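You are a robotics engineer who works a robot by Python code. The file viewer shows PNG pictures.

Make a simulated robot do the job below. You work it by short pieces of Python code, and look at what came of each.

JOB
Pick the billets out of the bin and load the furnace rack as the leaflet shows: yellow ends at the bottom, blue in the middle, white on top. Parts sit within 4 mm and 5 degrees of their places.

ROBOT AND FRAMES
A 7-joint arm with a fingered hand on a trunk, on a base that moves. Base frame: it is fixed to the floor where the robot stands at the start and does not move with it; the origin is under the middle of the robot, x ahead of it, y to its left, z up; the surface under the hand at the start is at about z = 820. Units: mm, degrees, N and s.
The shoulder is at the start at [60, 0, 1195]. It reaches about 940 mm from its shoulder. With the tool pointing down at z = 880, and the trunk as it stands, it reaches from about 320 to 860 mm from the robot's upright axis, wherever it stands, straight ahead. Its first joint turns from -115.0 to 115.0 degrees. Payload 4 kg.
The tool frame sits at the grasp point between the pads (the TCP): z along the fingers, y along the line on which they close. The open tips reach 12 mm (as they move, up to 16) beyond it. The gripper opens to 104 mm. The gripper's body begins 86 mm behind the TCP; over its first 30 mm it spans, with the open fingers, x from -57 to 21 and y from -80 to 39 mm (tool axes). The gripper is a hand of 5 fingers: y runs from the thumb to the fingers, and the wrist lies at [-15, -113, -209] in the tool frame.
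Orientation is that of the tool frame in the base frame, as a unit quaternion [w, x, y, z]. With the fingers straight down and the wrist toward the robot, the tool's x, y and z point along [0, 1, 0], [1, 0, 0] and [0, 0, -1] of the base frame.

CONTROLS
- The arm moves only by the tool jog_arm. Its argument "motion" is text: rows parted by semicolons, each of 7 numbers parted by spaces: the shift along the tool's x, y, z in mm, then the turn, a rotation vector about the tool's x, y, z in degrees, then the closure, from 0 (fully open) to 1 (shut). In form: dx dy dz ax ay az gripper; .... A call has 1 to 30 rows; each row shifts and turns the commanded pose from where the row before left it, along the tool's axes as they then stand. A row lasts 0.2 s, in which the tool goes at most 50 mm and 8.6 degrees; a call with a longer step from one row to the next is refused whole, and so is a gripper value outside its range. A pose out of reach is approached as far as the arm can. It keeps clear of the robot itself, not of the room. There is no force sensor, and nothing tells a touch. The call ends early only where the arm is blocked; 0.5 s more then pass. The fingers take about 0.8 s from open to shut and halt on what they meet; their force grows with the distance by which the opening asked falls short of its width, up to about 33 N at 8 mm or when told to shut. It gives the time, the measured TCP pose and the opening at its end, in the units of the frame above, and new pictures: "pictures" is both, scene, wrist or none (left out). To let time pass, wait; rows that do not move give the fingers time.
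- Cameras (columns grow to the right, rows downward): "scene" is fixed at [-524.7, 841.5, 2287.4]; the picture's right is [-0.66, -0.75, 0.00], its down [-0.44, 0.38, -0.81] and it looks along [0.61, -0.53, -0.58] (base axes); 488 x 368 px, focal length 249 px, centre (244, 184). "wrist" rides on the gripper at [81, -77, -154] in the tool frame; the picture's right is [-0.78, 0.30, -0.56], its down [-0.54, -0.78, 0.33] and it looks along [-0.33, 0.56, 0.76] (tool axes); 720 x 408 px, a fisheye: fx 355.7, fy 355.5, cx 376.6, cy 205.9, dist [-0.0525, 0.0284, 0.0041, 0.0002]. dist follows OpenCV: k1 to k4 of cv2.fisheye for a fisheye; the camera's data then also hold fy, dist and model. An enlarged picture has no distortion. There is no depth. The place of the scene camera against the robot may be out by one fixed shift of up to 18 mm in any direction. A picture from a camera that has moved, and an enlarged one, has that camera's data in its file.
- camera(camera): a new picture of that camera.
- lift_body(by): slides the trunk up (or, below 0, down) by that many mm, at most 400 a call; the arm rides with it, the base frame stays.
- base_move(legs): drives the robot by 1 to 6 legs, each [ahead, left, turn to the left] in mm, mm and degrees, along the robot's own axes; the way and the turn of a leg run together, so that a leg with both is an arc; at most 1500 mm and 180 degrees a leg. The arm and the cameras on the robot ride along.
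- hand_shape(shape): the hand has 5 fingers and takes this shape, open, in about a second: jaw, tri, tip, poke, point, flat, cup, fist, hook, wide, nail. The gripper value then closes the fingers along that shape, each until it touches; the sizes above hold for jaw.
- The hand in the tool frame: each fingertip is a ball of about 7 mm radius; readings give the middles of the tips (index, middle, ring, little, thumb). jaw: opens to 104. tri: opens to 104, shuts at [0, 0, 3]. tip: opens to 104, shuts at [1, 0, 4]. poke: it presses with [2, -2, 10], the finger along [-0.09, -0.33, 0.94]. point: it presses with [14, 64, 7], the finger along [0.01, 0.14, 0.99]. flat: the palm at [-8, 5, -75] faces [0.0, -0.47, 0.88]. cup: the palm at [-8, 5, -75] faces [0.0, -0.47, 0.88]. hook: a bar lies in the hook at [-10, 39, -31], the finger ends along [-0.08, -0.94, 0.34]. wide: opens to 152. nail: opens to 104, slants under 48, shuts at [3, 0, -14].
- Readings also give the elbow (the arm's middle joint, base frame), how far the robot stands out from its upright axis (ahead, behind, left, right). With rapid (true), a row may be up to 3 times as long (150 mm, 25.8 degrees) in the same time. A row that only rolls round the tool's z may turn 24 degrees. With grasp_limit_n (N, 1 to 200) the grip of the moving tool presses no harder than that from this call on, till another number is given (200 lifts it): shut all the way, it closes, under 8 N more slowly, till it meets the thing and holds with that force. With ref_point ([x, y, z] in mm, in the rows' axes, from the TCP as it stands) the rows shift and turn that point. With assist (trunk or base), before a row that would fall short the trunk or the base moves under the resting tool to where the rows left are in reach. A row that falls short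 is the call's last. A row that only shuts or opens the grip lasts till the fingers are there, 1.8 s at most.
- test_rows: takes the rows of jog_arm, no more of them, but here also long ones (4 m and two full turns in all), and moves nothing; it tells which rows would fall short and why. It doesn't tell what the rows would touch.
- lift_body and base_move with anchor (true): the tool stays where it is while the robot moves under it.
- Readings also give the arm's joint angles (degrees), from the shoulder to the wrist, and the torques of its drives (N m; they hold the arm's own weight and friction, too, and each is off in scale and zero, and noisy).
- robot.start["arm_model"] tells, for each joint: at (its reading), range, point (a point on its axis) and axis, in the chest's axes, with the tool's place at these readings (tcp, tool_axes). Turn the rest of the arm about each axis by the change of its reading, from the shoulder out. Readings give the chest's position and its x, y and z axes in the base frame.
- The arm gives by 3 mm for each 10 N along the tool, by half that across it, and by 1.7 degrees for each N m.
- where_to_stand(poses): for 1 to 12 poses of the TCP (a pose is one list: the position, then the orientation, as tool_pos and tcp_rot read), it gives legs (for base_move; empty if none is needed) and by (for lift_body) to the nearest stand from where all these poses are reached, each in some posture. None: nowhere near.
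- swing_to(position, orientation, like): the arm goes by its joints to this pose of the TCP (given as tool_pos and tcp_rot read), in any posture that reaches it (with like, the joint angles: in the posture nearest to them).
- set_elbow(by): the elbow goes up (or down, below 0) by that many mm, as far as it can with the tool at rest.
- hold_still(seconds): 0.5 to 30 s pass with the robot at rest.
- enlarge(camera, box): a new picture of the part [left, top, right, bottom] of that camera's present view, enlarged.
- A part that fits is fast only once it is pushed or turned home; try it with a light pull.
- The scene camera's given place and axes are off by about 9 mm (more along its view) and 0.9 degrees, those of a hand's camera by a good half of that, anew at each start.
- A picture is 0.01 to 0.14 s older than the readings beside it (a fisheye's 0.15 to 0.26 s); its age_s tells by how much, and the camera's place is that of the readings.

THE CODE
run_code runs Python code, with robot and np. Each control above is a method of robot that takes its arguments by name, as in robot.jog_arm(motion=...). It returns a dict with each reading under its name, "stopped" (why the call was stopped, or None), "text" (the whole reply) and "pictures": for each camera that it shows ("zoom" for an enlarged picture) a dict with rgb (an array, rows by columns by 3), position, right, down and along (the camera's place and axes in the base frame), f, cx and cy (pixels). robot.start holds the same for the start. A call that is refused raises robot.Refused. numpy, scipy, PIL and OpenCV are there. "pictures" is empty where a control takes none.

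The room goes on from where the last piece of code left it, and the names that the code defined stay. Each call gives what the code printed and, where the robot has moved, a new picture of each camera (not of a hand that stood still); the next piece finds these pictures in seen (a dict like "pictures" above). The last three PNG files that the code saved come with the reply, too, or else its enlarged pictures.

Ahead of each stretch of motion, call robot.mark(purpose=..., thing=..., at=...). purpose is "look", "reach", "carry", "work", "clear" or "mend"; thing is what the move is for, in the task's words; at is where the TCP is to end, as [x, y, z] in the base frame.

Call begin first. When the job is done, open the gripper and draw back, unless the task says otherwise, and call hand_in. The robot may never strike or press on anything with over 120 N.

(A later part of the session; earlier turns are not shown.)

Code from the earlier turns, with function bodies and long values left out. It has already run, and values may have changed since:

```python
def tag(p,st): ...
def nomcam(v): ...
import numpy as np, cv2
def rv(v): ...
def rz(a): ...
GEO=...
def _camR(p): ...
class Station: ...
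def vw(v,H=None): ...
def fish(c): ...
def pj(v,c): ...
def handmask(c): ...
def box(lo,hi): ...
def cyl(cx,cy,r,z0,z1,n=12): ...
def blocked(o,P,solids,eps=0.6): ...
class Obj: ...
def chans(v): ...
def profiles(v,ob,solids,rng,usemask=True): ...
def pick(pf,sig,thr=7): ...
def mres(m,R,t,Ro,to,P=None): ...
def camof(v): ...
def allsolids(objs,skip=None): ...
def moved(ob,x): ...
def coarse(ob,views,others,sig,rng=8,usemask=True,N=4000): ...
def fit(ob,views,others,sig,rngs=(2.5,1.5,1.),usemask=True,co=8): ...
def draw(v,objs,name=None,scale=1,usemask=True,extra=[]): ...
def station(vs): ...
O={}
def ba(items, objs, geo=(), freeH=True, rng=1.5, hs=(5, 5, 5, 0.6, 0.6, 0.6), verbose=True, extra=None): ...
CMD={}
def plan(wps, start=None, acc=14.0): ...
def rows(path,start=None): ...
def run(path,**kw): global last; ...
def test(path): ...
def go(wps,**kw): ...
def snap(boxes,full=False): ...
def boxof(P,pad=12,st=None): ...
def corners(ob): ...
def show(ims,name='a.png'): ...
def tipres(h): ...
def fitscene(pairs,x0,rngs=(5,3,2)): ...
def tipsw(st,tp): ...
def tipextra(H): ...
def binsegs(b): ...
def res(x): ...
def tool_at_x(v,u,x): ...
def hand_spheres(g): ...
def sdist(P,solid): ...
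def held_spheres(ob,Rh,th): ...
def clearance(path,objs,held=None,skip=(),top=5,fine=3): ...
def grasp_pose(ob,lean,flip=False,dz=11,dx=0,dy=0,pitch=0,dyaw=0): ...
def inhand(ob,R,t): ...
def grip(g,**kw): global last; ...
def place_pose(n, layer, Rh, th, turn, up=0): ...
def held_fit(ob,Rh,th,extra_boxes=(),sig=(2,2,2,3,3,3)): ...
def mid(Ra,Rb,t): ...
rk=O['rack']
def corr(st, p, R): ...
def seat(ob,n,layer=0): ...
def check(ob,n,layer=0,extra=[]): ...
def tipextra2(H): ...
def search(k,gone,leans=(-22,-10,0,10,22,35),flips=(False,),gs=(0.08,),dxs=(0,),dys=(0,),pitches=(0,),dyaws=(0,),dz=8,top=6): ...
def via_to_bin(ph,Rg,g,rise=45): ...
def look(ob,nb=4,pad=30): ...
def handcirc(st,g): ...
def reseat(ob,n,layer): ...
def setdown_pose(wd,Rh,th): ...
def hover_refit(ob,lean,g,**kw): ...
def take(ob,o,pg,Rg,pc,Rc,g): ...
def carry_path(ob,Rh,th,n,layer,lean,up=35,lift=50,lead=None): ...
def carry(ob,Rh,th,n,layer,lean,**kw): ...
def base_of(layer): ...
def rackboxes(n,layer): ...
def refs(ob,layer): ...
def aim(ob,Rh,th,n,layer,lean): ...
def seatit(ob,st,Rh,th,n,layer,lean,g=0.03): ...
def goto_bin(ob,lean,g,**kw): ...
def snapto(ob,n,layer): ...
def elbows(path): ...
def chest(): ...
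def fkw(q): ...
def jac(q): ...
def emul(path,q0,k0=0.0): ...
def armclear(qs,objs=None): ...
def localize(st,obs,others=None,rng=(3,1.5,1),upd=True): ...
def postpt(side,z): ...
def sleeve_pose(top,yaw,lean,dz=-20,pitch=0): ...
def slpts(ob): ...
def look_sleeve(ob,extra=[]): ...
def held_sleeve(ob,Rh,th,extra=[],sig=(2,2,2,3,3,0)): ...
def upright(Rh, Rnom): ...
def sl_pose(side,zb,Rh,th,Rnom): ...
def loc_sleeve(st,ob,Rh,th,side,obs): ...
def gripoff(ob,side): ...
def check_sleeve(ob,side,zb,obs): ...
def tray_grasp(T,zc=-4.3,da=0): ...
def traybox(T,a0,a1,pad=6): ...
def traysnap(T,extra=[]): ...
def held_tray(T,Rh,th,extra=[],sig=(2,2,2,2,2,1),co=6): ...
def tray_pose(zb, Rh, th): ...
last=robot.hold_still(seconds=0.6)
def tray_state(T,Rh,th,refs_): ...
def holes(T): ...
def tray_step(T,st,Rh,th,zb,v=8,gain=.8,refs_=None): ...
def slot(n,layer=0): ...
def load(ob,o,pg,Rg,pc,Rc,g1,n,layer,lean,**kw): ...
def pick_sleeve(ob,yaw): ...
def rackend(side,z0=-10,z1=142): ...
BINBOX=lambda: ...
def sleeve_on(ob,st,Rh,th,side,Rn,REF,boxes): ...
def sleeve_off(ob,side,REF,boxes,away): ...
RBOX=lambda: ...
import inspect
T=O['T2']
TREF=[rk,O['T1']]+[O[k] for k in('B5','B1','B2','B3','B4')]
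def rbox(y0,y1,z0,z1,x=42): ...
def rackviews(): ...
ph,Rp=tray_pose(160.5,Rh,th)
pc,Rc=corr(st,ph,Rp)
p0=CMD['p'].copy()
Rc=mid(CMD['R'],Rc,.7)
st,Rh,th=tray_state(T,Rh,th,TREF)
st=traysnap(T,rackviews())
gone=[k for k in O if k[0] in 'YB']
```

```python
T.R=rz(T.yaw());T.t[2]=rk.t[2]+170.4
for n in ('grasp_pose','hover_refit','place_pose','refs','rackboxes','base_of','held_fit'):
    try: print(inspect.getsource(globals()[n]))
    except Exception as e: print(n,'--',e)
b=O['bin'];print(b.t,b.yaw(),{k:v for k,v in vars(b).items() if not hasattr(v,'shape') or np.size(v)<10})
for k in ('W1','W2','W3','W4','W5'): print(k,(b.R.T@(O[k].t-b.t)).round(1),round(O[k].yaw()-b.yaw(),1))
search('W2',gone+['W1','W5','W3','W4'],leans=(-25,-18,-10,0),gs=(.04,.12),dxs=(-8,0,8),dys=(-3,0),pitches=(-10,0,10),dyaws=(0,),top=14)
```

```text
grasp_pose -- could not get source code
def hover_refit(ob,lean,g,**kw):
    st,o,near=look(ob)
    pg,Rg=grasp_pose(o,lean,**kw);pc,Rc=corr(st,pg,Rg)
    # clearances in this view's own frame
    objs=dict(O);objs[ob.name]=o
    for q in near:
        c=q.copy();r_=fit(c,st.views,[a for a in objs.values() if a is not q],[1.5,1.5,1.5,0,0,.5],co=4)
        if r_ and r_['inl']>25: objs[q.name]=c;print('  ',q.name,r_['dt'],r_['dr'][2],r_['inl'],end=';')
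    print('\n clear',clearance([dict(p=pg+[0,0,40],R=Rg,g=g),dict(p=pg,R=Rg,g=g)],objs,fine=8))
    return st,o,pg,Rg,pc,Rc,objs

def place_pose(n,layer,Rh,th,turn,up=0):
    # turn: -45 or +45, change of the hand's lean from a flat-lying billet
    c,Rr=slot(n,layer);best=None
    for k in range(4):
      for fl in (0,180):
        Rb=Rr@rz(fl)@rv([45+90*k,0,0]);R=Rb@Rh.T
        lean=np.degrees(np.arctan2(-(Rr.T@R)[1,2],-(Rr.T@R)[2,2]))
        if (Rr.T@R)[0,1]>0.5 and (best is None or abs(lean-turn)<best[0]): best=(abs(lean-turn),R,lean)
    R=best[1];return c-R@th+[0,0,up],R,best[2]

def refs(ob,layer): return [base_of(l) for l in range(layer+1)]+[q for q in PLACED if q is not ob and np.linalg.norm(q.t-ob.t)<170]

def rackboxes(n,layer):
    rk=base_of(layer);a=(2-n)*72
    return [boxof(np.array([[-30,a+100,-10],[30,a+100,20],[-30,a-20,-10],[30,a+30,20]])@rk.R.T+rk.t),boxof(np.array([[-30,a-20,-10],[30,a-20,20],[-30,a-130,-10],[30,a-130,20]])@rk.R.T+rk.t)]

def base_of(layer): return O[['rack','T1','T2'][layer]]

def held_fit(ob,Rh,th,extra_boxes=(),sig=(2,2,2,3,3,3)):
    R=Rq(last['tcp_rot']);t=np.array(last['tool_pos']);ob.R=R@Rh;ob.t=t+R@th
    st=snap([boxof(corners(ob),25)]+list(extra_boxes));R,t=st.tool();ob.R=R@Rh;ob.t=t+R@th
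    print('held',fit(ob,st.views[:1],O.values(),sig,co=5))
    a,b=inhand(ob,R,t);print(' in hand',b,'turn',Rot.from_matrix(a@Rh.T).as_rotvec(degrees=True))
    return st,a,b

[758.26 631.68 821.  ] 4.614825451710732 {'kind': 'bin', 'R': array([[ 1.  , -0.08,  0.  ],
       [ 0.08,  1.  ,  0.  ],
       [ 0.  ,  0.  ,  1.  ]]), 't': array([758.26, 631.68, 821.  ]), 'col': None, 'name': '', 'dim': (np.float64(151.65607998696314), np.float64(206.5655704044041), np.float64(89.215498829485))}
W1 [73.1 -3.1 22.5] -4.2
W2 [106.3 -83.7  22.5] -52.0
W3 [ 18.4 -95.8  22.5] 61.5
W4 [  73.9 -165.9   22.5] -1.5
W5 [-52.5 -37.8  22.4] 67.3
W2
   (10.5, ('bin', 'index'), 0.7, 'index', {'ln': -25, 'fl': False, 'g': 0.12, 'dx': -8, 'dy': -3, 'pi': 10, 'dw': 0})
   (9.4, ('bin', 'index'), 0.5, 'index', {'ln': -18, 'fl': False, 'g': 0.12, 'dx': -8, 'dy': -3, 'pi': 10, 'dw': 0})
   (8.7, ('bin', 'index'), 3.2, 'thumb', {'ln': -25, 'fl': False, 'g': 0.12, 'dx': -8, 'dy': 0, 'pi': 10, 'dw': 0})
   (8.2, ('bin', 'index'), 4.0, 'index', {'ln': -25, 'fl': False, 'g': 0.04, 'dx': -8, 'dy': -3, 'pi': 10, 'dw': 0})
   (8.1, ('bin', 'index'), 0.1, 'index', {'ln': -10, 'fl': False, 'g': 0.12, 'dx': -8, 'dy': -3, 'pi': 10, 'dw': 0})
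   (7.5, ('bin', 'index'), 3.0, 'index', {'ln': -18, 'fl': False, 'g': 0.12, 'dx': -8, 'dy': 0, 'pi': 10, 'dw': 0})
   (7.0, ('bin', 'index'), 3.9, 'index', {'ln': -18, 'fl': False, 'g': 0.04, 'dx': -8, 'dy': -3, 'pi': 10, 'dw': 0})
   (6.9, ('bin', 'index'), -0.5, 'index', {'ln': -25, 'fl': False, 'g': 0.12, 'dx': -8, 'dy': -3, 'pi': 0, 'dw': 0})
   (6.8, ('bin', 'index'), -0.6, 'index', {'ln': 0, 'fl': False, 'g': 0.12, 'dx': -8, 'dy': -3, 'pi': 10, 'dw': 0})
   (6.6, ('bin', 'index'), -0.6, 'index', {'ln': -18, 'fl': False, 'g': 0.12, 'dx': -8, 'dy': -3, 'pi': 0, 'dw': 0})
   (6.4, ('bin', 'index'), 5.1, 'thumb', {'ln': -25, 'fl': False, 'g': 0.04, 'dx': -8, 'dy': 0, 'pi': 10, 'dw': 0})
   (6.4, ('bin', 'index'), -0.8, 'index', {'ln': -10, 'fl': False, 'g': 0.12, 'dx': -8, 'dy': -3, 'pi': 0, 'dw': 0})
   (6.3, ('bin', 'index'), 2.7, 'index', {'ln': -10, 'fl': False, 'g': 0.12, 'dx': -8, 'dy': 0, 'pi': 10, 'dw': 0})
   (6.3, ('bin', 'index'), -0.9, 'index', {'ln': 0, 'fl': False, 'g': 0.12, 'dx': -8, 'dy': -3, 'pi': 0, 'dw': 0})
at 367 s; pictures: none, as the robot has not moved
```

```python
def search2(k,gone,top=10,ownmin=1.5,**kw):
    import itertools
    ob=O[k];objs={a:b for a,b in O.items() if a not in gone and np.linalg.norm(b.t-ob.t)<330};out=[]
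    d=dict(ln=(0,),g=(.08,),dx=(0,),dy=(0,),pi=(0,),dw=(0,),dz=(8,));d.update(kw)
    for v in itertools.product(*d.values()):
        a=dict(zip(d.keys(),v));p,R=grasp_pose(ob,a['ln'],False,a['dz'],a['dx'],a['dy'],a['pi'],a['dw'])
        c=clearance([dict(p=p+[0,0,40],R=R,g=a['g']),dict(p=p,R=R,g=a['g'])],objs,top=9,fine=4)
        oth=[x for x in c if x[1]!=k][0];own=[x for x in c if x[1]==k][0]
        if own[0]>=ownmin: out.append((oth[0],oth[1:3],own[0],own[2],a))
    out.sort(key=lambda a:-a[0]);print(k)
    for a in out[:top]: print('  ',a)
    return out
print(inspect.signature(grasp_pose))
r=search2('W2',gone+['W1','W5','W3','W4'],ln=(-24,-18),g=(.08,.12),dx=(-4,-7),dy=(-1.5,0),pi=(0,5),dw=(-6,0,6),top=16)
for n,ln in ((0,-23),(1,-23),(2,27),(3,27),(4,27),(2,22),(3,22),(4,22)):
    pp,Rp=grasp_pose(O['W1'],22 if ln<0 else ln-45);a,b_=inhand(O['W1'],Rp,pp)
    pp,Rp,l=place_pose(n,2,a,b_,ln);w=pp+Rp@[-15,-113,-209];print(n,ln,pp.round(),round(l,1),'wrist dist',np.linalg.norm(w-[234,372,1195]).round(),np.linalg.norm(w+[0,0,80]-[234,372,1195]).round())
```

```text
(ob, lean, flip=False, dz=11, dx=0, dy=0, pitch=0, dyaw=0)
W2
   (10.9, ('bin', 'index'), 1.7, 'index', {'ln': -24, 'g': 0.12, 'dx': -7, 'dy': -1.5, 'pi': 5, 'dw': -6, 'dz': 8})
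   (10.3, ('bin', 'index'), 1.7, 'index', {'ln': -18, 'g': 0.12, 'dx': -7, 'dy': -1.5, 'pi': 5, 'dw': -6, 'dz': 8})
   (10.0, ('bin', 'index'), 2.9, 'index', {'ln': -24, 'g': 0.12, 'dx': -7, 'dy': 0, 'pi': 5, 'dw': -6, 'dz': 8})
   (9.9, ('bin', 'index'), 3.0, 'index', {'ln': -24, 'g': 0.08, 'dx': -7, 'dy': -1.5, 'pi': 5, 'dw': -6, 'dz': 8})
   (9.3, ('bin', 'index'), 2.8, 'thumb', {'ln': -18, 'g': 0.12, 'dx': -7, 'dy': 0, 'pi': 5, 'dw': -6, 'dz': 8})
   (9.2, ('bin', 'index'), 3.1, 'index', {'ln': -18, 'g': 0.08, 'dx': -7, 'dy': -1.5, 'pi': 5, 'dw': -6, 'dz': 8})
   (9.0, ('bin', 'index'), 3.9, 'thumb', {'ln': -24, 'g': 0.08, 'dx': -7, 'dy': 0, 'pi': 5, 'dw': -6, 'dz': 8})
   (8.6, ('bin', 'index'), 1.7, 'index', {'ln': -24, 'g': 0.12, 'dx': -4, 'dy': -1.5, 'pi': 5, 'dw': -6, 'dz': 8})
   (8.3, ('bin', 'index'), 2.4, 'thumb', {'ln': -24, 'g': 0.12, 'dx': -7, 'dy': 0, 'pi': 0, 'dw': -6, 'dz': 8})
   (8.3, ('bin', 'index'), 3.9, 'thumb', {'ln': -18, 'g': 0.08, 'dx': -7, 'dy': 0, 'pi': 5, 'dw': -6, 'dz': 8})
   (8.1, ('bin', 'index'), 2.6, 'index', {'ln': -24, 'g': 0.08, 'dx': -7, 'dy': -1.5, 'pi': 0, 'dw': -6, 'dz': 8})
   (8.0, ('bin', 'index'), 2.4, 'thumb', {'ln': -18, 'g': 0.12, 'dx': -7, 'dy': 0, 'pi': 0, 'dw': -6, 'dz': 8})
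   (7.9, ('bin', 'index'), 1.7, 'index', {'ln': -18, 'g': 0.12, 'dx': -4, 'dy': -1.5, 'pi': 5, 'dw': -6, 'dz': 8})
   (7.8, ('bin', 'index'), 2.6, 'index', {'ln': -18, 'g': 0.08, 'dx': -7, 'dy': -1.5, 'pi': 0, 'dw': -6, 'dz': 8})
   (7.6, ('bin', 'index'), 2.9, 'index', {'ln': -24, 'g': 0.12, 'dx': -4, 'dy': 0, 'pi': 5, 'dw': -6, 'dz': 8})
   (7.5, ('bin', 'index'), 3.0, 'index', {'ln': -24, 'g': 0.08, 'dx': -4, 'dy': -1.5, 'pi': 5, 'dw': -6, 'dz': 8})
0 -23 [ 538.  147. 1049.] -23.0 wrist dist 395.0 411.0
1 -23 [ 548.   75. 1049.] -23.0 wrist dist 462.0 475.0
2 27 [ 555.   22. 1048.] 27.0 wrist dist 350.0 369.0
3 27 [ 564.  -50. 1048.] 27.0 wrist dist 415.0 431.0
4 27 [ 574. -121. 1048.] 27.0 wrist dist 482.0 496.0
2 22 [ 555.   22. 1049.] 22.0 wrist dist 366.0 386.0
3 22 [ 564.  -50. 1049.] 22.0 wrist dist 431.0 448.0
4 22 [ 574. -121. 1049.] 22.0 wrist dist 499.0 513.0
at 367 s; pictures: none, as the robot has not moved
```

```python
def carry_path(ob,Rh,th,n,layer,lean,up=35,lift=50,lead=None):
    pp,Rp,ln=place_pose(n,layer,Rh,th,lean);p0=CMD['p'].copy();zt=pp[2]+up+50
    w=[dict(p=p0+[0,0,lift]+(0 if lead is None else np.array(lead)),v=20,b=25),dict(p=p0+[-15,-20,1000-p0[2]],R=mid(CMD['R'],Rp,.08),b=60),
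       dict(p=[p0[0]*.35+620*.65,380 if p0[1]>520 else 340,zt-8],R=mid(CMD['R'],Rp,.6),b=90)]
    if n==0: w.append(dict(p=[pp[0]+35,pp[1]+20,zt-12],R=Rp,b=55))
    else: w.append(dict(p=[pp[0]+15,pp[1]+15,zt-5],R=Rp,b=60))
    w.append(dict(p=pp+[0,0,up],R=Rp,v=32))
    path=plan(w);return path,pp,Rp
ob=O['W4'];g1=0.08
pg,Rg=grasp_pose(ob,22,dz=8);path=plan(via_to_bin(pg+[0,0,65],Rg,g1));qs=emul(path,last['joint angles']);print(armclear(qs),np.round(qs[-1]));print(clearance(path,O))
st,o,pg,Rg,pc,Rc,objs=goto_bin(ob,22,g1,dz=8)
show([draw(st.views[0],objs.values())])
```

```text
[(111, 'plat', 18), (156, 'leaf', 17), (158, 'T2', 0)] [ -56.   83.  -68.   83. -102.  -27.  147.]
[(4.4, 'T2', 'index', 0), (15.2, 'bin', 'index', 18), (15.3, 'leaf', 'middle', 14), (28.0, 'B2', 'middle', 0), (44.3, 'W4', 'index', 18)]
path [(15.2, 'bin', 'index', 15), (15.3, 'leaf', 'middle', 11), (21.2, 'T2', 'thumb', 0), (44.3, 'W4', 'index', 15), (51.2, 'W3', 'thumb', 15)]
every row is in reach
t 372.1 rows 19 pos [845.5, 474.6, 921.3] err [0.3 1.2 2. ] [0.2 0.3 0.5] w 97.2 q [-56.1, 81.8, -68.4, 83.4, -99.7, -27.8, 144.3]
W4 {'n': 141, 'tot': 158, 'inl': 141, 'med': 0.01, 'dt': array([ 0.2, -0.7,  0.2]), 'dr': array([ 0. ,  0. , -0.1])}
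   W2 [ 0.4 -0.8 -0. ] -0.1 117;   W3 [ 0.2 -0.5  0.6] -0.0 106;
 clear [(1.8, 'W4', 'index', 1), (7.3, 'bin', 'middle', 1), (8.6, 'W3', 'thumb', 1), (14.4, 'W2', 'index', 1), (19.9, 'table', 'index', 1)]
at 372 s; pictures: scene, wrist, a.png
```

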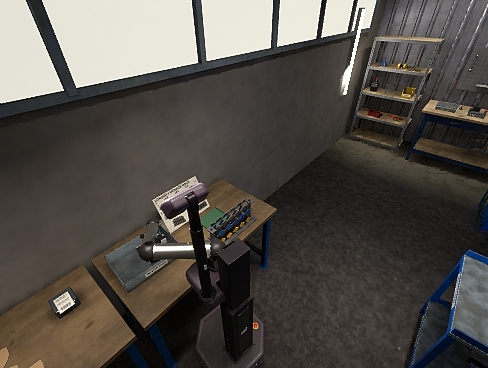

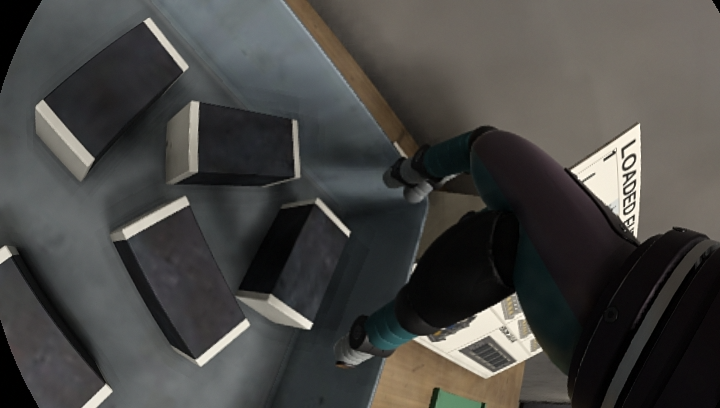

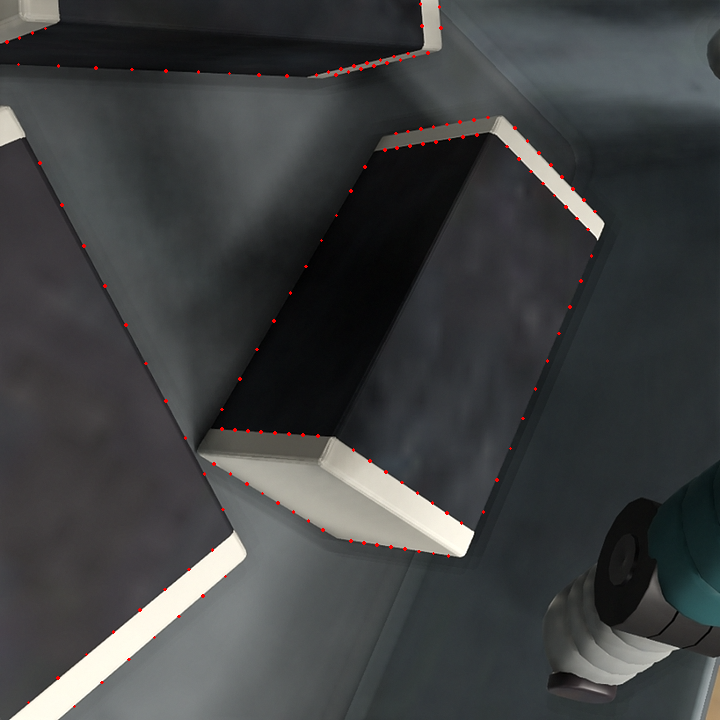

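```python
def dry(ob,o,pg,Rg,pc,Rc,n,layer,lean,**kw):
    Rh,th=inhand(o,Rg,pg);sv=(CMD['p'].copy(),CMD['R'].copy());CMD['p']=pc.copy();CMD['R']=Rc.copy();g0=CMD['g'];CMD['g']=1
    try: path,pp,Rp=carry_path(ob,Rh,th,n,layer,lean,**kw)
    finally: CMD['p'],CMD['R']=sv;CMD['g']=g0
    print('first',clearance(path[:5],O,held=(ob,Rh,th,.26)));print('path',len(path),clearance(path[5:],O,held=(ob,Rh,th,.26)))
    print('seat',clearance([dict(p=pp+[0,0,35],R=Rp,g=.26),dict(p=pp,R=Rp,g=.26),dict(p=pp,R=Rp,g=.03),dict(p=pp+[0,0,45],R=Rp,g=.03)],O,skip=[ob.name]))
    full=[dict(p=pc+[0,0,32],R=Rc,g=.1),dict(p=pc,R=Rc,g=.1)]+path+[dict(p=pp,R=Rp,g=1)]
    print(test(full).split('\n')[0]);qs=emul(full,last['joint angles']);print(armclear(qs),np.round(qs[-1]))
    return path
pth=dry(ob,o,pg,Rg,pc,Rc,0,2,-23,lift=75,lead=[-8,8,0]);print([np.round(r['p']).tolist() for r in pth])
```

```text
first [(12.4, 'table', 'held', 0), (13.3, 'W3', 'held', 2), (13.9, 'bin', 'little', 0), (14.3, 'W3', 'thumb', 0), (18.4, 'bin', 'held', 0)]
path 19 [(22.8, 'leaf', 'middle', 3), (24.8, 'T2', 'held', 13), (26.0, 'bin', 'held', 0), (28.9, 'leaf', 'held', 2), (37.0, 'T2', 'middle', 13)]
seat [(9.1, 'T2', 'middle', 1), (51.3, 'Sb', 'index', 1), (52.8, 'B5', 'middle', 1), (59.2, 'rack', 'index', 0), (74.4, 'B1', 'middle', 1)]
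every row is in reach
[(92, 'plat', 1), (135, 'bin', 1), (148, 'W5', 1)] [  13.   46.  -61.  111. -100.  -87.   71.]
[[844.0, 473.0, 864.0], [841.0, 475.0, 884.0], [839.0, 477.0, 903.0], [837.0, 477.0, 923.0], [835.0, 474.0, 942.0], [833.0, 466.0, 962.0], [826.0, 452.0, 992.0], [804.0, 430.0, 1023.0], [776.0, 406.0, 1050.0], [748.0, 382.0, 1077.0], [719.0, 355.0, 1099.0], [690.0, 323.0, 1114.0], [661.0, 289.0, 1121.0], [634.0, 252.0, 1121.0], [607.0, 216.0, 1120.0], [581.0, 184.0, 1115.0], [559.0, 163.0, 1102.0], [544.0, 152.0, 1088.0], [538.0, 149.0, 1081.0]]
at 372 s; pictures: scene, wrist
```

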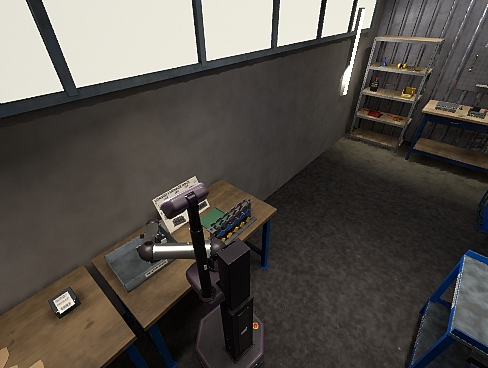

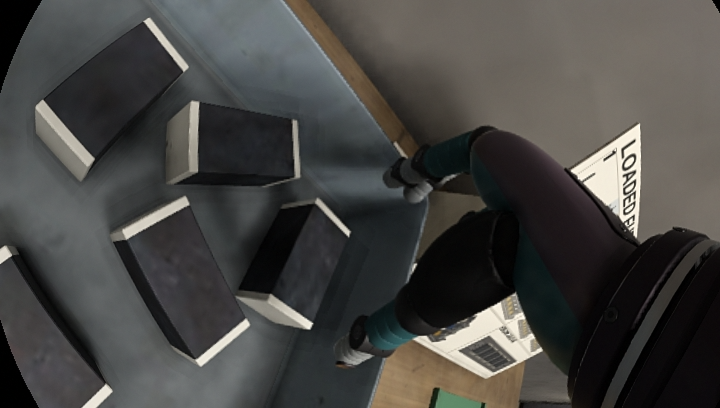

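```python
print([j['range'] for j in robot.start['arm_model']['joints']] if 'joints' in robot.start['arm_model'] else robot.start['arm_model'])
def carry_path(ob,Rh,th,n,layer,lean,up=35,lift=50,lead=None):
    pp,Rp,ln=place_pose(n,layer,Rh,th,lean);p0=CMD['p'].copy();zt=pp[2]+up+50
    w=[dict(p=p0+[0,0,lift]+(0 if lead is None else np.array(lead)),v=20,b=25),dict(p=p0+[-30,-15,1000-p0[2]],R=mid(CMD['R'],Rp,.08),b=60),
       dict(p=[p0[0]*.35+620*.65,380 if p0[1]>520 else 340,zt-8],R=mid(CMD['R'],Rp,.6),b=90)]
    if n==0: w.append(dict(p=[pp[0]+35,pp[1]+20,zt-12],R=Rp,b=55))
    else: w.append(dict(p=[pp[0]+15,pp[1]+15,zt-5],R=Rp,b=60))
    w.append(dict(p=pp+[0,0,up],R=Rp,v=32))
    path=plan(w);return path,pp,Rp
im=load(ob,o,pg,Rg,pc,Rc,g1,0,2,-23,lift=75,lead=[-8,8,0])
```

```text
{'at': [29.44, 8.84, 24.28, 123.37, 1.74, 11.76, -8.21], 'range': [[-112.0, 112.0], [-18.0, 155.0], [-147.0, 147.0], [2.0, 152.0], [-164.0, 164.0], [-115.0, 115.0], [-172.0, 172.0]], 'point': [[59.0, -0.5, -99.8], [58.9, -0.6, 0.2], [72.9, -8.6, 103.9], [105.5, -27.2, 346.0], [189.5, -30.4, 272.1], [368.2, -37.3, 115.1], [410.4, -37.3, 59.2]], 'axis': [[0.0009, 0.0005, -1.0], [0.4915, 0.8709, 0.0009], [0.1329, -0.076, 0.9882], [0.0942, 0.9935, 0.0637], [0.7508, -0.0288, -0.6599], [0.114, 0.9897, 0.0864], [0.6025, 0.0003, -0.7982]], 'slides': [False, False, False, False, False, False, False], 'tcp': [481.9, -22.2, -94.0], 'tool_axes': [[0.0, 1.0, 0.0004], [1.0, 0.0, 0.0008], [0.0008, 0.0004, -1.0]]}
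t 374.2 rows 7 pos [845.9, 473.6, 854.6] err [1.2 2.2 0.9] [0.1 0.2 0.7] w 97.2 q [-54.4, 88.5, -64.4, 79.9, -96.0, -22.7, 145.5]
grip t 376.3 w 78.8 None [[7.7, 41.9, 3.8], [-8.1, 41.9, 4.1], [-25.4, -6.5, -62.0], [-35.7, -8.2, -67.8], [0.0, -45.1, 4.2]] [845.7, 472.6, 853.7]
held {'n': 40, 'tot': 44, 'inl': 40, 'med': 0.07, 'dt': array([-0.5,  0.9,  1.2]), 'dr': array([ 0.1,  0.2, -0.5])}
 in hand [ 3.37 -0.48  8.97] turn [0.39 0.07 0.37]
path [(24.8, 'T2', 'held', 13), (28.1, 'bin', 'held', 0), (33.0, 'leaf', 'middle', 3), (36.0, 'T2', 'middle', 13), (38.8, 'rack', 'held', 13)]
seat [(9.6, 'T2', 'middle', 1), (51.2, 'Sb', 'index', 1), (51.8, 'B5', 'middle', 1), (59.1, 'rack', 'index', 1), (73.9, 'B1', 'middle', 1)]
every row is in reach
t 381.6 rows 19 pos [542.5, 149.8, 1080.4] err [4.6 0.8 0.5] [0.  0.1 0.2] w 78.8 q [9.1, 42.7, -64.8, 110.6, -102.4, -89.5, 74.9]
held {'n': 49, 'tot': 51, 'inl': 49, 'med': 0.08, 'dt': array([-0.7, -0.8, -1.5]), 'dr': array([-3.3,  0.4,  1. ])}
 in hand [ 2.15 -1.3  10.12] turn [ 1.21 -3.16 -0.59]
loc [-1.62 -1.7   0.01  0.   -0.26  0.07] 258 0.1 {'B5': -0.0, 'B1': 0.1}
seat W4 across/along/up [ 2.1 -2.2 33.7] roll -3.2 yaw 1.3 pitch -0.7
lean -26.1
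t 383.2 rows 5 pos [538.0, 150.1, 1045.9] err [ 2.6 -0.2  0. ] [ 0.1 -0.   0.5] w 78.4 q [14.2, 47.6, -59.9, 110.9, -98.9, -90.6, 71.8]
grip t 384.7 w 95.7 None [[9.1, 55.9, 4.4], [-9.3, 57.8, 3.3], [-25.1, -7.0, -56.1], [-36.9, -7.6, -62.7], [-0.2, -58.0, 2.1]] [537.8, 150.2, 1045.8]
loc [-0.86 -1.14  0.77 -0.01 -0.16  0.11] 260 0.09 {'B5': 0.1, 'B1': 0.0, 'B2': 0.2}
{'n': 89, 'tot': 99, 'inl': 89, 'med': 0.01, 'dt': array([-1.4, -0.2, -0.4]), 'dr': array([ 0.1, -0.3,  0.2])}
seat W4 across/along/up [-1.4  0.  -0.4] roll 0.1 yaw 0.2 pitch 0.3
seat W4 across/along/up [-1.4  0.  -0.4] roll 0.1 yaw 0.2 pitch 0.3
at 385 s; pictures: scene, wrist, a.png
```

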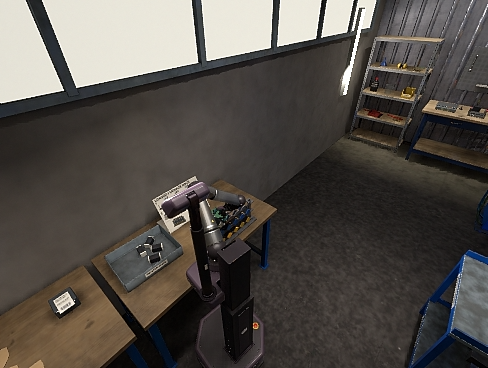

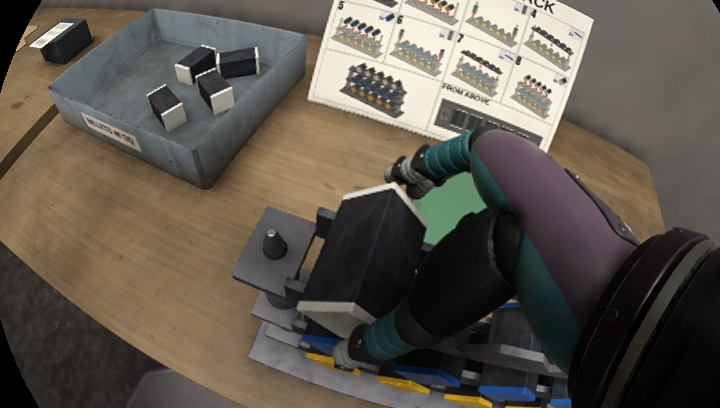

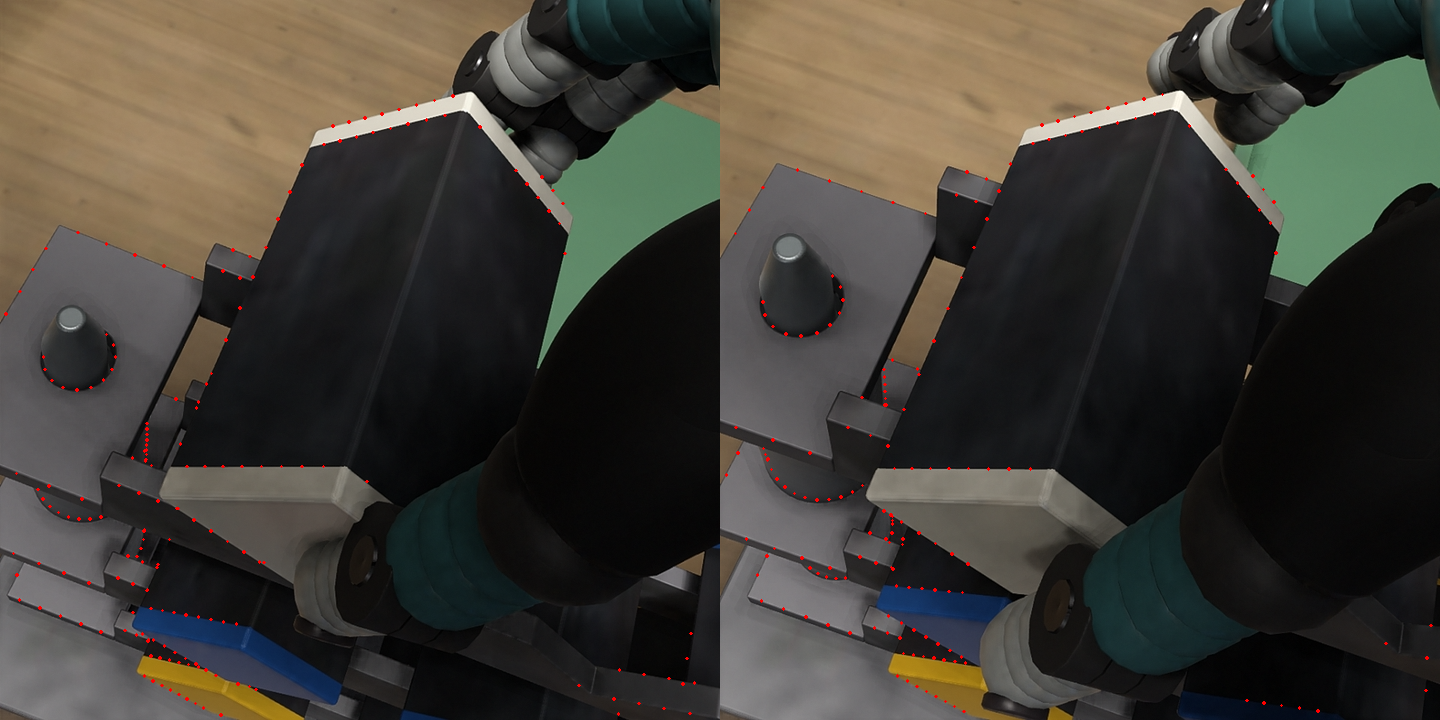

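```python
gone.append('W4')
for k,ln,kw in (('W1',24,{}),('W1',-18,{}),('W5',24,{}),('W5',-18,{}),('W3',24,{}),('W3',-16,{}),('W2',-18,dict(dx=-6,pitch=3,dyaw=-3))):
    pg,Rg=grasp_pose(O[k],ln,dz=8,**kw);path=plan(via_to_bin(pg+[0,0,65],Rg,.08));full=path+[dict(p=pg+[0,0,32],R=Rg,g=.08),dict(p=pg,R=Rg,g=.08)]
    qs=emul(full,last['joint angles']);print(k,ln,len(path),armclear(qs)[:2],np.round(qs[-1]),test(full).split('\n')[0][:100]);print('    ',clearance(path[3:],O)[:3])
```

```text
W1 24 20 [(58, 'plat', 21), (120, 'bin', 21)] [ -65.  100.  -80.   60. -118.  -42.  193.] would fall short: row 19, 20, 21, 22 (row 19: joint 7 at its end (1 is at the shoulder); short by 24
     [(15.6, 'bin', 'index', 16), (18.6, 'W4', 'thumb', 0), (44.0, 'W1', 'index', 16)]
W1 -18 20 [(119, 'plat', 21), (132, 'bin', 21)] [-47.  76. -43.  79. -60. -27. 122.] every row is in reach
     [(15.7, 'bin', 'middle', 16), (18.5, 'W4', 'thumb', 0), (44.0, 'W1', 'middle', 16)]
W5 24 18 [(99, 'bin', 19), (126, 'plat', 0)] [-51.  67. -38. 106. -43. -48.  15.] every row is in reach
     [(18.4, 'W4', 'thumb', 0), (44.0, 'W5', 'index', 14), (50.4, 'T2', 'thumb', 4)]
W5 -18 18 [(92, 'leaf', 19), (100, 'bin', 19)] [-31.  73. -34.  78. -91. -69.  71.] every row is in reach
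     [(19.2, 'W4', 'thumb', 0), (43.9, 'W5', 'middle', 14), (51.3, 'T2', 'middle', 0)]
W3 24 18 [(106, 'bin', 19), (123, 'plat', 19)] [-41.  70. -40.  96. -50. -46.  24.] every row is in reach
     [(18.1, 'W4', 'thumb', 0), (44.0, 'W3', 'index', 14), (44.9, 'bin', 'thumb', 12)]
W3 -16 18 [(21, 'leaf', 19), (101, 'bin', 19)] [-22.  78. -36.  65. -92. -71.  78.] every row is in reach
     [(18.8, 'W4', 'thumb', 0), (19.8, 'leaf', 'wrist', 14), (44.2, 'W3', 'middle', 14)]
W2 -18 19 [(70, 'plat', 20), (121, 'bin', 20)] [ -60.   96.  -72.   72. -113.  -31.  240.] would fall short: row 15, 16, 17, 18, 19 (row 15: joint 7 at its end (1 is at the shoulder); short b
     [(9.5, 'bin', 'index', 15), (18.2, 'W4', 'thumb', 0), (28.1, 'leaf', 'middle', 11)]
at 385 s; pictures: scene, wrist
```

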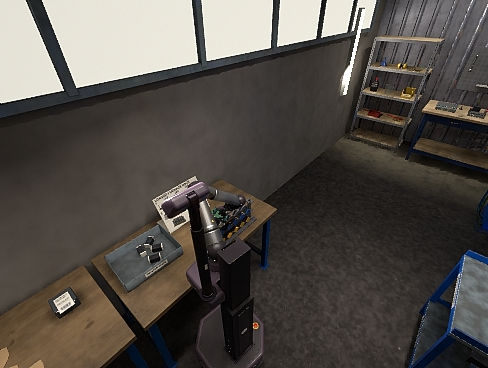

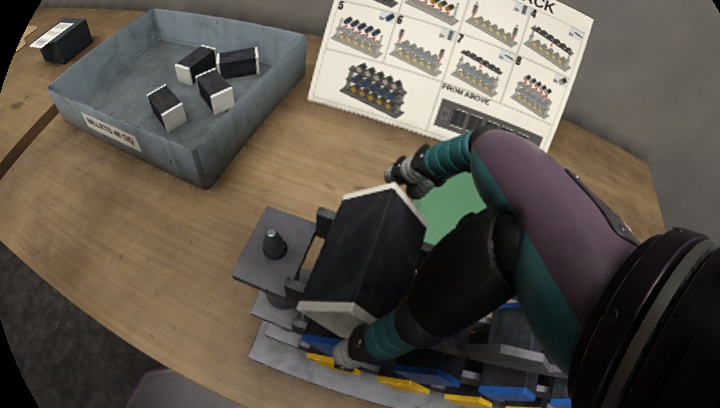

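```python
for ln in (-28,-35,-42,-50):
  for pi in (0,4):
    pg,Rg=grasp_pose(O['W2'],ln,dz=8,dx=-4,pitch=pi);path=plan(via_to_bin(pg+[0,0,65],Rg,.08));full=path+[dict(p=pg+[0,0,32],R=Rg,g=.08),dict(p=pg,R=Rg,g=.08)]
    OO={k:v for k,v in O.items() if k not in('W1','W3','W5')}
    qs=emul(full,last['joint angles']);print(ln,pi,armclear(qs)[:2],np.round(qs[-1]),test(full).split('\n')[0][:300]);print('    ',clearance(full[3:],OO)[:4])
r=search2('W3',gone,ln=(18,24,30),g=(.08,.12),dx=(-3,0,3),dy=(-1.5,0),ownmin=1,top=6)
r=search2('W3',gone+['W1'],ln=(-16,-10,-5),g=(.08,),top=6)
```

```text
-28 0 [(113, 'bin', 20), (119, 'plat', 20)] [-45.  75. -37.  80. -60.   3. 160.] every row is in reach
     [(0.8, 'bin', 'index', 16), (3.0, 'W2', 'thumb', 17), (17.9, 'table', 'middle', 17), (18.1, 'W4', 'thumb', 0)]
-28 4 [(103, 'bin', 20), (116, 'plat', 20)] [-50.  79. -42.  80. -41.   4. 148.] every row is in reach
     [(2.3, 'bin', 'index', 16), (3.2, 'W2', 'thumb', 17), (18.0, 'W4', 'thumb', 0), (20.4, 'table', 'thumb', 17)]
-35 0 [(91, 'bin', 20), (110, 'plat', 20)] [-52.  82. -48.  83. -24.  -9. 139.] every row is in reach
     [(1.3, 'bin', 'index', 17), (2.6, 'W2', 'thumb', 17), (17.1, 'table', 'middle', 17), (18.0, 'W4', 'thumb', 0)]
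-35 4 [(82, 'bin', 20), (104, 'W5', 20)] [-56.  85. -50.  83. -14.  -6. 135.] every row is in reach
     [(2.9, 'W2', 'thumb', 17), (3.1, 'bin', 'index', 17), (17.9, 'W4', 'thumb', 0), (20.2, 'table', 'middle', 17)]
-42 0 [(68, 'bin', 20), (96, 'W5', 20)] [-54.  85. -49.  86.  -3. -17. 126.] every row is in reach
     [(1.8, 'bin', 'index', 16), (1.9, 'W2', 'thumb', 17), (16.3, 'table', 'middle', 17), (17.9, 'W4', 'thumb', 0)]
-42 4 [(60, 'bin', 20), (88, 'W5', 20)] [-57.  88. -52.  85.   6. -13. 123.] every row is in reach
     [(2.6, 'W2', 'thumb', 17), (3.9, 'bin', 'index', 16), (17.8, 'W4', 'thumb', 0), (19.1, 'table', 'middle', 17)]
-50 0 [(40, 'bin', 20), (77, 'W5', 20)] [-51.  85. -44.  87.  14. -26. 112.] every row is in reach
     [(1.3, 'W2', 'thumb', 17), (2.5, 'bin', 'index', 16), (15.5, 'table', 'middle', 17), (17.7, 'W4', 'thumb', 0)]
-50 4 [(34, 'bin', 20), (69, 'W5', 20)] [-55.  88. -47.  87.  24. -22. 109.] every row is in reach
     [(2.2, 'W2', 'thumb', 17), (4.9, 'bin', 'index', 16), (17.6, 'W4', 'thumb', 0), (18.0, 'table', 'middle', 17)]
W3
   (12.8, ('W1', 'middle'), 2.1, 'index', {'ln': 18, 'g': 0.08, 'dx': 3, 'dy': 0, 'pi': 0, 'dw': 0, 'dz': 8})
   (12.1, ('W1', 'middle'), 1.5, 'index', {'ln': 24, 'g': 0.08, 'dx': 3, 'dy': 0, 'pi': 0, 'dw': 0, 'dz': 8})
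   (11.3, ('W1', 'middle'), 1.0, 'index', {'ln': 30, 'g': 0.08, 'dx': 3, 'dy': 0, 'pi': 0, 'dw': 0, 'dz': 8})
   (11.1, ('W2', 'middle'), 1.5, 'index', {'ln': 24, 'g': 0.08, 'dx': 0, 'dy': 0, 'pi': 0, 'dw': 0, 'dz': 8})
   (10.9, ('W2', 'middle'), 2.1, 'index', {'ln': 18, 'g': 0.08, 'dx': 0, 'dy': 0, 'pi': 0, 'dw': 0, 'dz': 8})
   (8.2, ('W2', 'middle'), 1.5, 'index', {'ln': 24, 'g': 0.08, 'dx': -3, 'dy': 0, 'pi': 0, 'dw': 0, 'dz': 8})
W3
   (10.8, ('W2', 'middle'), 3.6, 'thumb', {'ln': -5, 'g': 0.08, 'dx': 0, 'dy': 0, 'pi': 0, 'dw': 0, 'dz': 8})
   (10.0, ('W2', 'middle'), 3.5, 'thumb', {'ln': -10, 'g': 0.08, 'dx': 0, 'dy': 0, 'pi': 0, 'dw': 0, 'dz': 8})
   (8.0, ('W2', 'middle'), 3.4, 'thumb', {'ln': -16, 'g': 0.08, 'dx': 0, 'dy': 0, 'pi': 0, 'dw': 0, 'dz': 8})
at 385 s; pictures: scene, wrist
```

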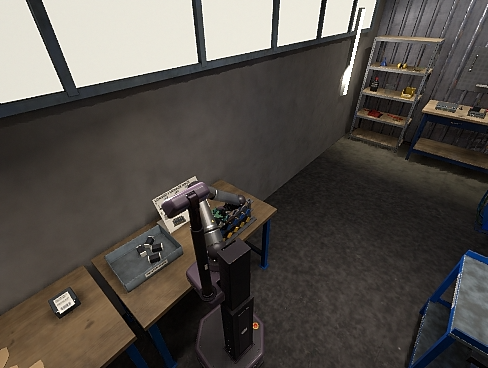

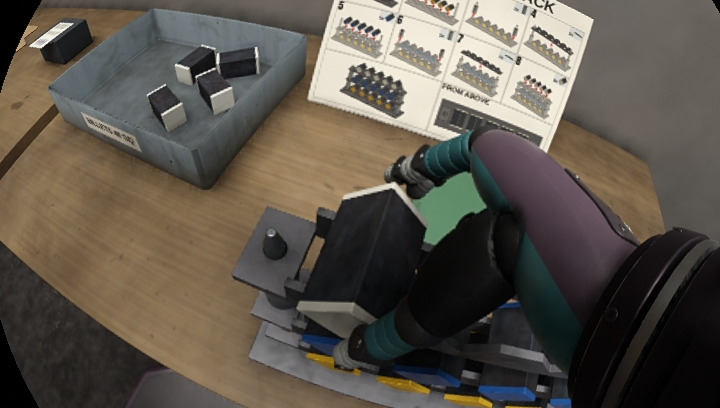

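```python
ob=O['W3'];g1=0.07
st,o,pg,Rg,pc,Rc,objs=goto_bin(ob,24,g1,dz=8,dx=1)
show([draw(st.views[0],objs.values())])
pth=dry(ob,o,pg,Rg,pc,Rc,1,2,-21,lift=70)
```

```text
path [(18.1, 'W4', 'thumb', 0), (44.2, 'W3', 'index', 14), (44.9, 'bin', 'thumb', 12), (46.5, 'W1', 'index', 14), (50.3, 'T2', 'thumb', 4)]
every row is in reach
t 389.6 rows 18 pos [784.0, 541.3, 919.9] err [1.7 2.7 0.6] [ 0.3 -0.1  0.6] w 96.1 q [-43.2, 60.7, -42.9, 99.1, -59.8, -45.4, 29.8]
W3 {'n': 162, 'tot': 168, 'inl': 162, 'med': 0.09, 'dt': array([-0. ,  0.4, -0.1]), 'dr': array([-0. ,  0. ,  0.2])}
   W2 [ 0.5  0.7 -0.4] -0.0 81;   W5 [-0.2  0.4  0.1] 0.2 106;   W1 [ 0.7  1.3 -0.8] 0.5 92;
 clear [(1.7, 'W3', 'index', 1), (12.6, 'W2', 'middle', 1), (13.4, 'W1', 'middle', 1), (19.3, 'table', 'index', 1), (34.8, 'bin', 'cam', 1)]
first [(13.2, 'W2', 'middle', 0), (13.5, 'table', 'held', 0), (15.4, 'W2', 'held', 0), (24.3, 'W1', 'index', 0), (30.2, 'table', 'index', 0)]
path 21 [(22.4, 'W4', 'held', 11), (24.8, 'T2', 'held', 15), (38.0, 'T2', 'middle', 15), (49.0, 'W4', 'thumb', 11), (62.3, 'rack', 'held', 9)]
seat [(9.0, 'T2', 'middle', 1), (34.4, 'W4', 'index', 1), (53.6, 'B1', 'middle', 1), (75.4, 'B2', 'middle', 1), (88.2, 'T1', 'middle', 2)]
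every row is in reach
[(108, 'bin', 1), (122, 'plat', 1), (165, 'T2', 23)] [  22.   51.  -57.   99. -100.  -89.   73.]
at 390 s; pictures: scene, wrist, a.png
```

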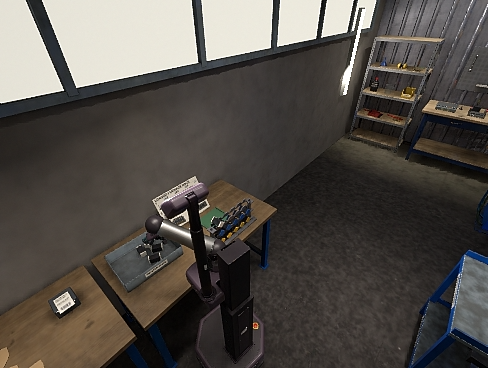

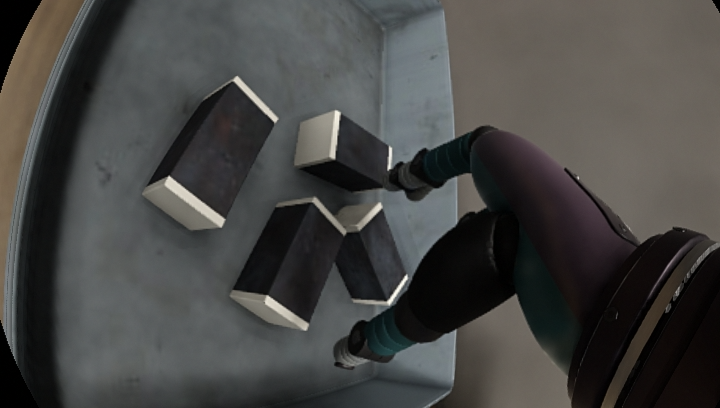

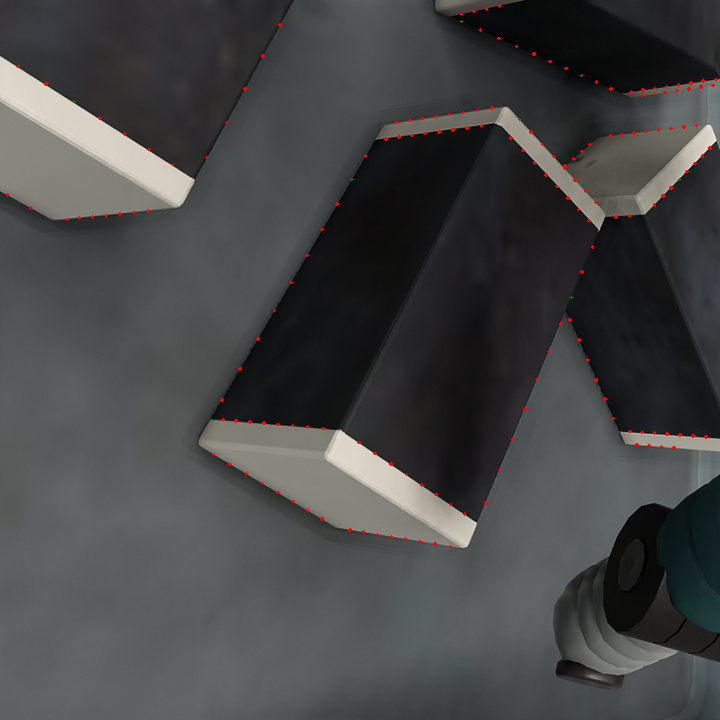

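```python
im=load(ob,o,pg,Rg,pc,Rc,g1,1,2,-21,lift=70)
```

```text
t 391.7 rows 7 pos [780.7, 539.9, 857.0] err [0.  3.2 2.1] [0.5 0.1 0.3] w 96.1 q [-41.7, 69.4, -40.2, 96.6, -50.0, -46.8, 23.4]
grip t 393.4 w 67.6 None [[7.5, 47.1, 5.8], [-8.7, 46.1, 3.8], [-25.1, -7.0, -62.5], [-36.1, -7.8, -68.6], [0.6, -42.8, 3.8]] [780.6, 537.0, 856.5]
held {'n': 50, 'tot': 52, 'inl': 50, 'med': 0.08, 'dt': array([ 1.3,  2.9, -1.9]), 'dr': array([ 0.1, -0.2,  0.4])}
 in hand [ 3.1   3.15 12.49] turn [-0.31 -0.14 -0.29]
path [(22.3, 'W4', 'held', 11), (24.8, 'T2', 'held', 15), (39.0, 'T2', 'middle', 15), (50.6, 'W4', 'thumb', 11), (62.3, 'rack', 'held', 9)]
seat [(5.9, 'T2', 'middle', 1), (35.7, 'W4', 'index', 1), (54.7, 'B1', 'middle', 1), (75.0, 'B2', 'middle', 1), (89.1, 'T1', 'middle', 2)]
every row is in reach
t 398.8 rows 21 pos [548.9, 76.2, 1081.7] err [ 4.7 -0.2 -1.8] [-0.   0.2  0.6] w 63.7 q [20.7, 46.9, -59.5, 97.5, -103.7, -91.3, 77.2]
held {'n': 49, 'tot': 52, 'inl': 49, 'med': 0.09, 'dt': array([ 1.3, -1.3, -2.8]), 'dr': array([-6.4, -1. , -0.1])}
 in hand [ 0.72  4.32 14.56] turn [-0.09 -6.51  0.1 ]
loc [-1.05 -2.48  0.17  0.12 -0.22  0.2 ] 364 0.1 {'B5': -0.1, 'B1': -0.0, 'B2': -0.1, 'W4': -0.3}
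seat W3 across/along/up [ 3.8 -5.2 30.7] roll -6.4 yaw 0.7 pitch 0.2
lean -27.6
t 400.4 rows 6 pos [544.2, 78.6, 1052.2] err [ 4.3 -1.   0.1] [0.3 0.2 0.5] w 64.0 q [25.4, 52.1, -55.5, 95.5, -102.4, -94.6, 78.3]
grip t 402.1 w 95.5 None [[9.6, 57.9, 3.1], [-9.2, 59.4, 3.9], [-25.5, -6.9, -55.9], [-36.8, -7.3, -61.6], [0.3, -58.9, 1.2]] [543.4, 79.6, 1052.8]
loc [-1.   -1.16  0.23  0.14 -0.22  0.1 ] 368 0.1 {'B5': 0.0, 'B1': -0.0, 'B2': 0.0, 'B3': 0.4, 'W4': 0.1}
{'n': 87, 'tot': 101, 'inl': 87, 'med': 0.09, 'dt': array([-0.1, -0.3, -0.4]), 'dr': array([ 0.1, -0.3,  0.1])}
seat W3 across/along/up [-0.1 -0.3 -0.4] roll 0.1 yaw 0.1 pitch 0.3
seat W3 across/along/up [-0.1 -0.3 -0.4] roll 0.1 yaw 0.1 pitch 0.3
at 403 s; pictures: scene, wrist, a.png
```

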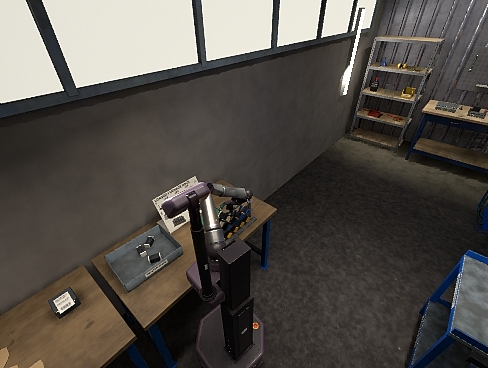

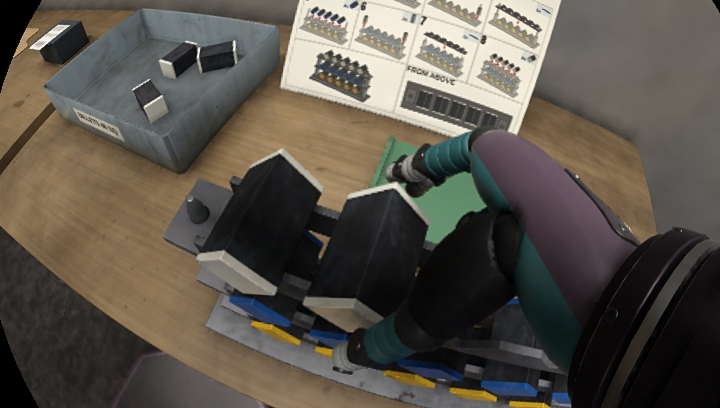

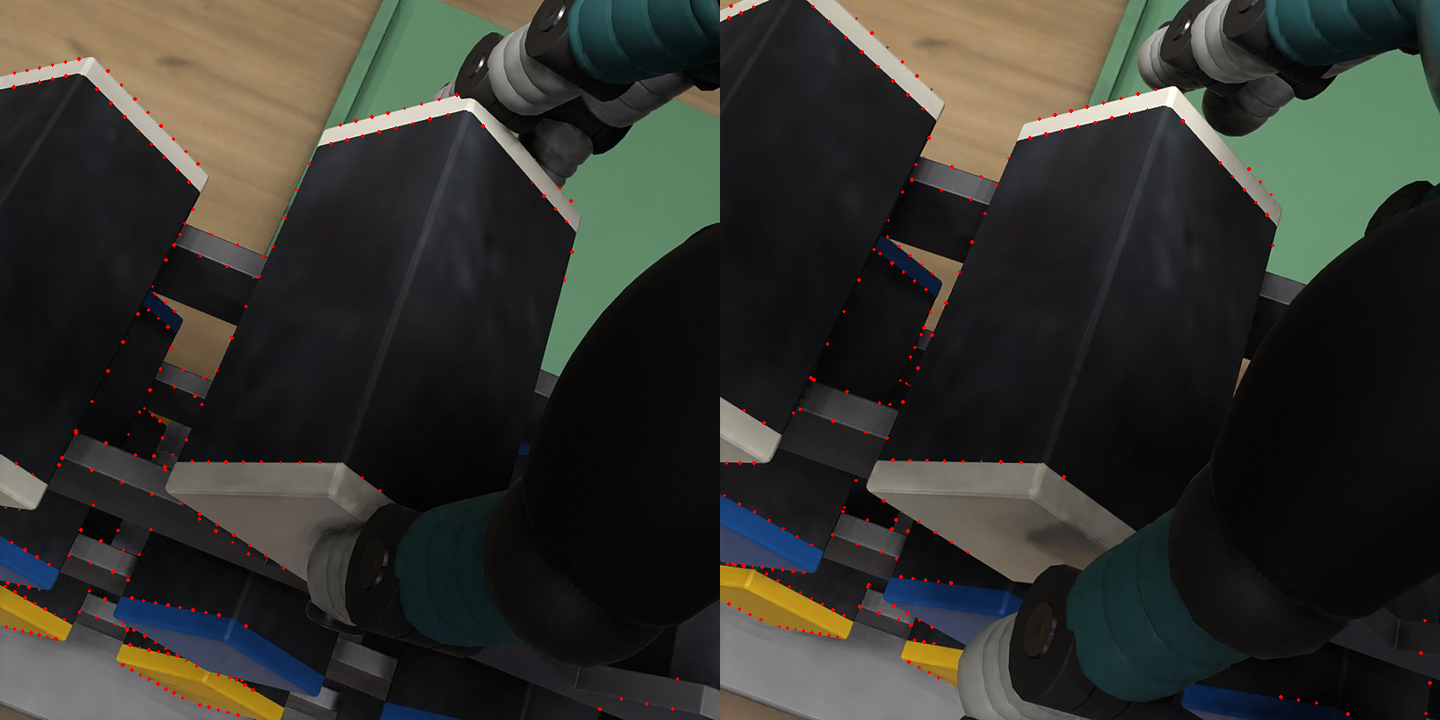

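```python
gone.append('W3');ob=O['W1'];g1=0.07
st,o,pg,Rg,pc,Rc,objs=goto_bin(ob,-20,g1,dz=8)
show([draw(st.views[0],objs.values())])
pth=dry(ob,o,pg,Rg,pc,Rc,2,2,25,lift=70,lead=[-6,0,0])
```

```text
path [(15.2, 'bin', 'middle', 17), (26.4, 'W3', 'thumb', 0), (30.2, 'W4', 'thumb', 3), (43.8, 'W1', 'middle', 17), (55.2, 'T2', 'middle', 0)]
every row is in reach
t 410.8 rows 21 pos [833.2, 634.5, 921.6] err [1.8 1.1 2.3] [0.1 0.3 0.3] w 94.0 q [-45.8, 65.9, -41.3, 83.7, -70.1, -28.2, 126.2]
W1 {'n': 46, 'tot': 50, 'inl': 46, 'med': 0.11, 'dt': array([ 0.1, -0.9, -0.2]), 'dr': array([0. , 0. , 0.5])}

 clear [(3.6, 'W1', 'thumb', 1), (8.6, 'W2', 'little', 1), (8.7, 'bin', 'middle', 0), (18.8, 'table', 'middle', 1), (28.5, 'W5', 'thumb', 1)]
first [(11.3, 'table', 'held', 0), (13.7, 'W2', 'held', 2), (18.2, 'W2', 'little', 0), (19.3, 'bin', 'middle', 0), (28.4, 'table', 'middle', 0)]
path 24 [(23.3, 'W3', 'held', 15), (23.4, 'W4', 'held', 13), (24.8, 'T2', 'held', 18), (37.7, 'T2', 'index', 18), (40.0, 'W3', 'index', 18)]
seat [(8.1, 'T2', 'index', 1), (20.1, 'W3', 'index', 1), (52.9, 'B2', 'index', 1), (76.3, 'B1', 'index', 1), (81.5, 'W4', 'index', 1)]
every row is in reach
[(118, 'plat', 1), (127, 'bin', 1), (139, 'W5', 1)] [ 12.  35. -54. 118. -79. -47.  30.]
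at 411 s; pictures: scene, wrist, a.png
```

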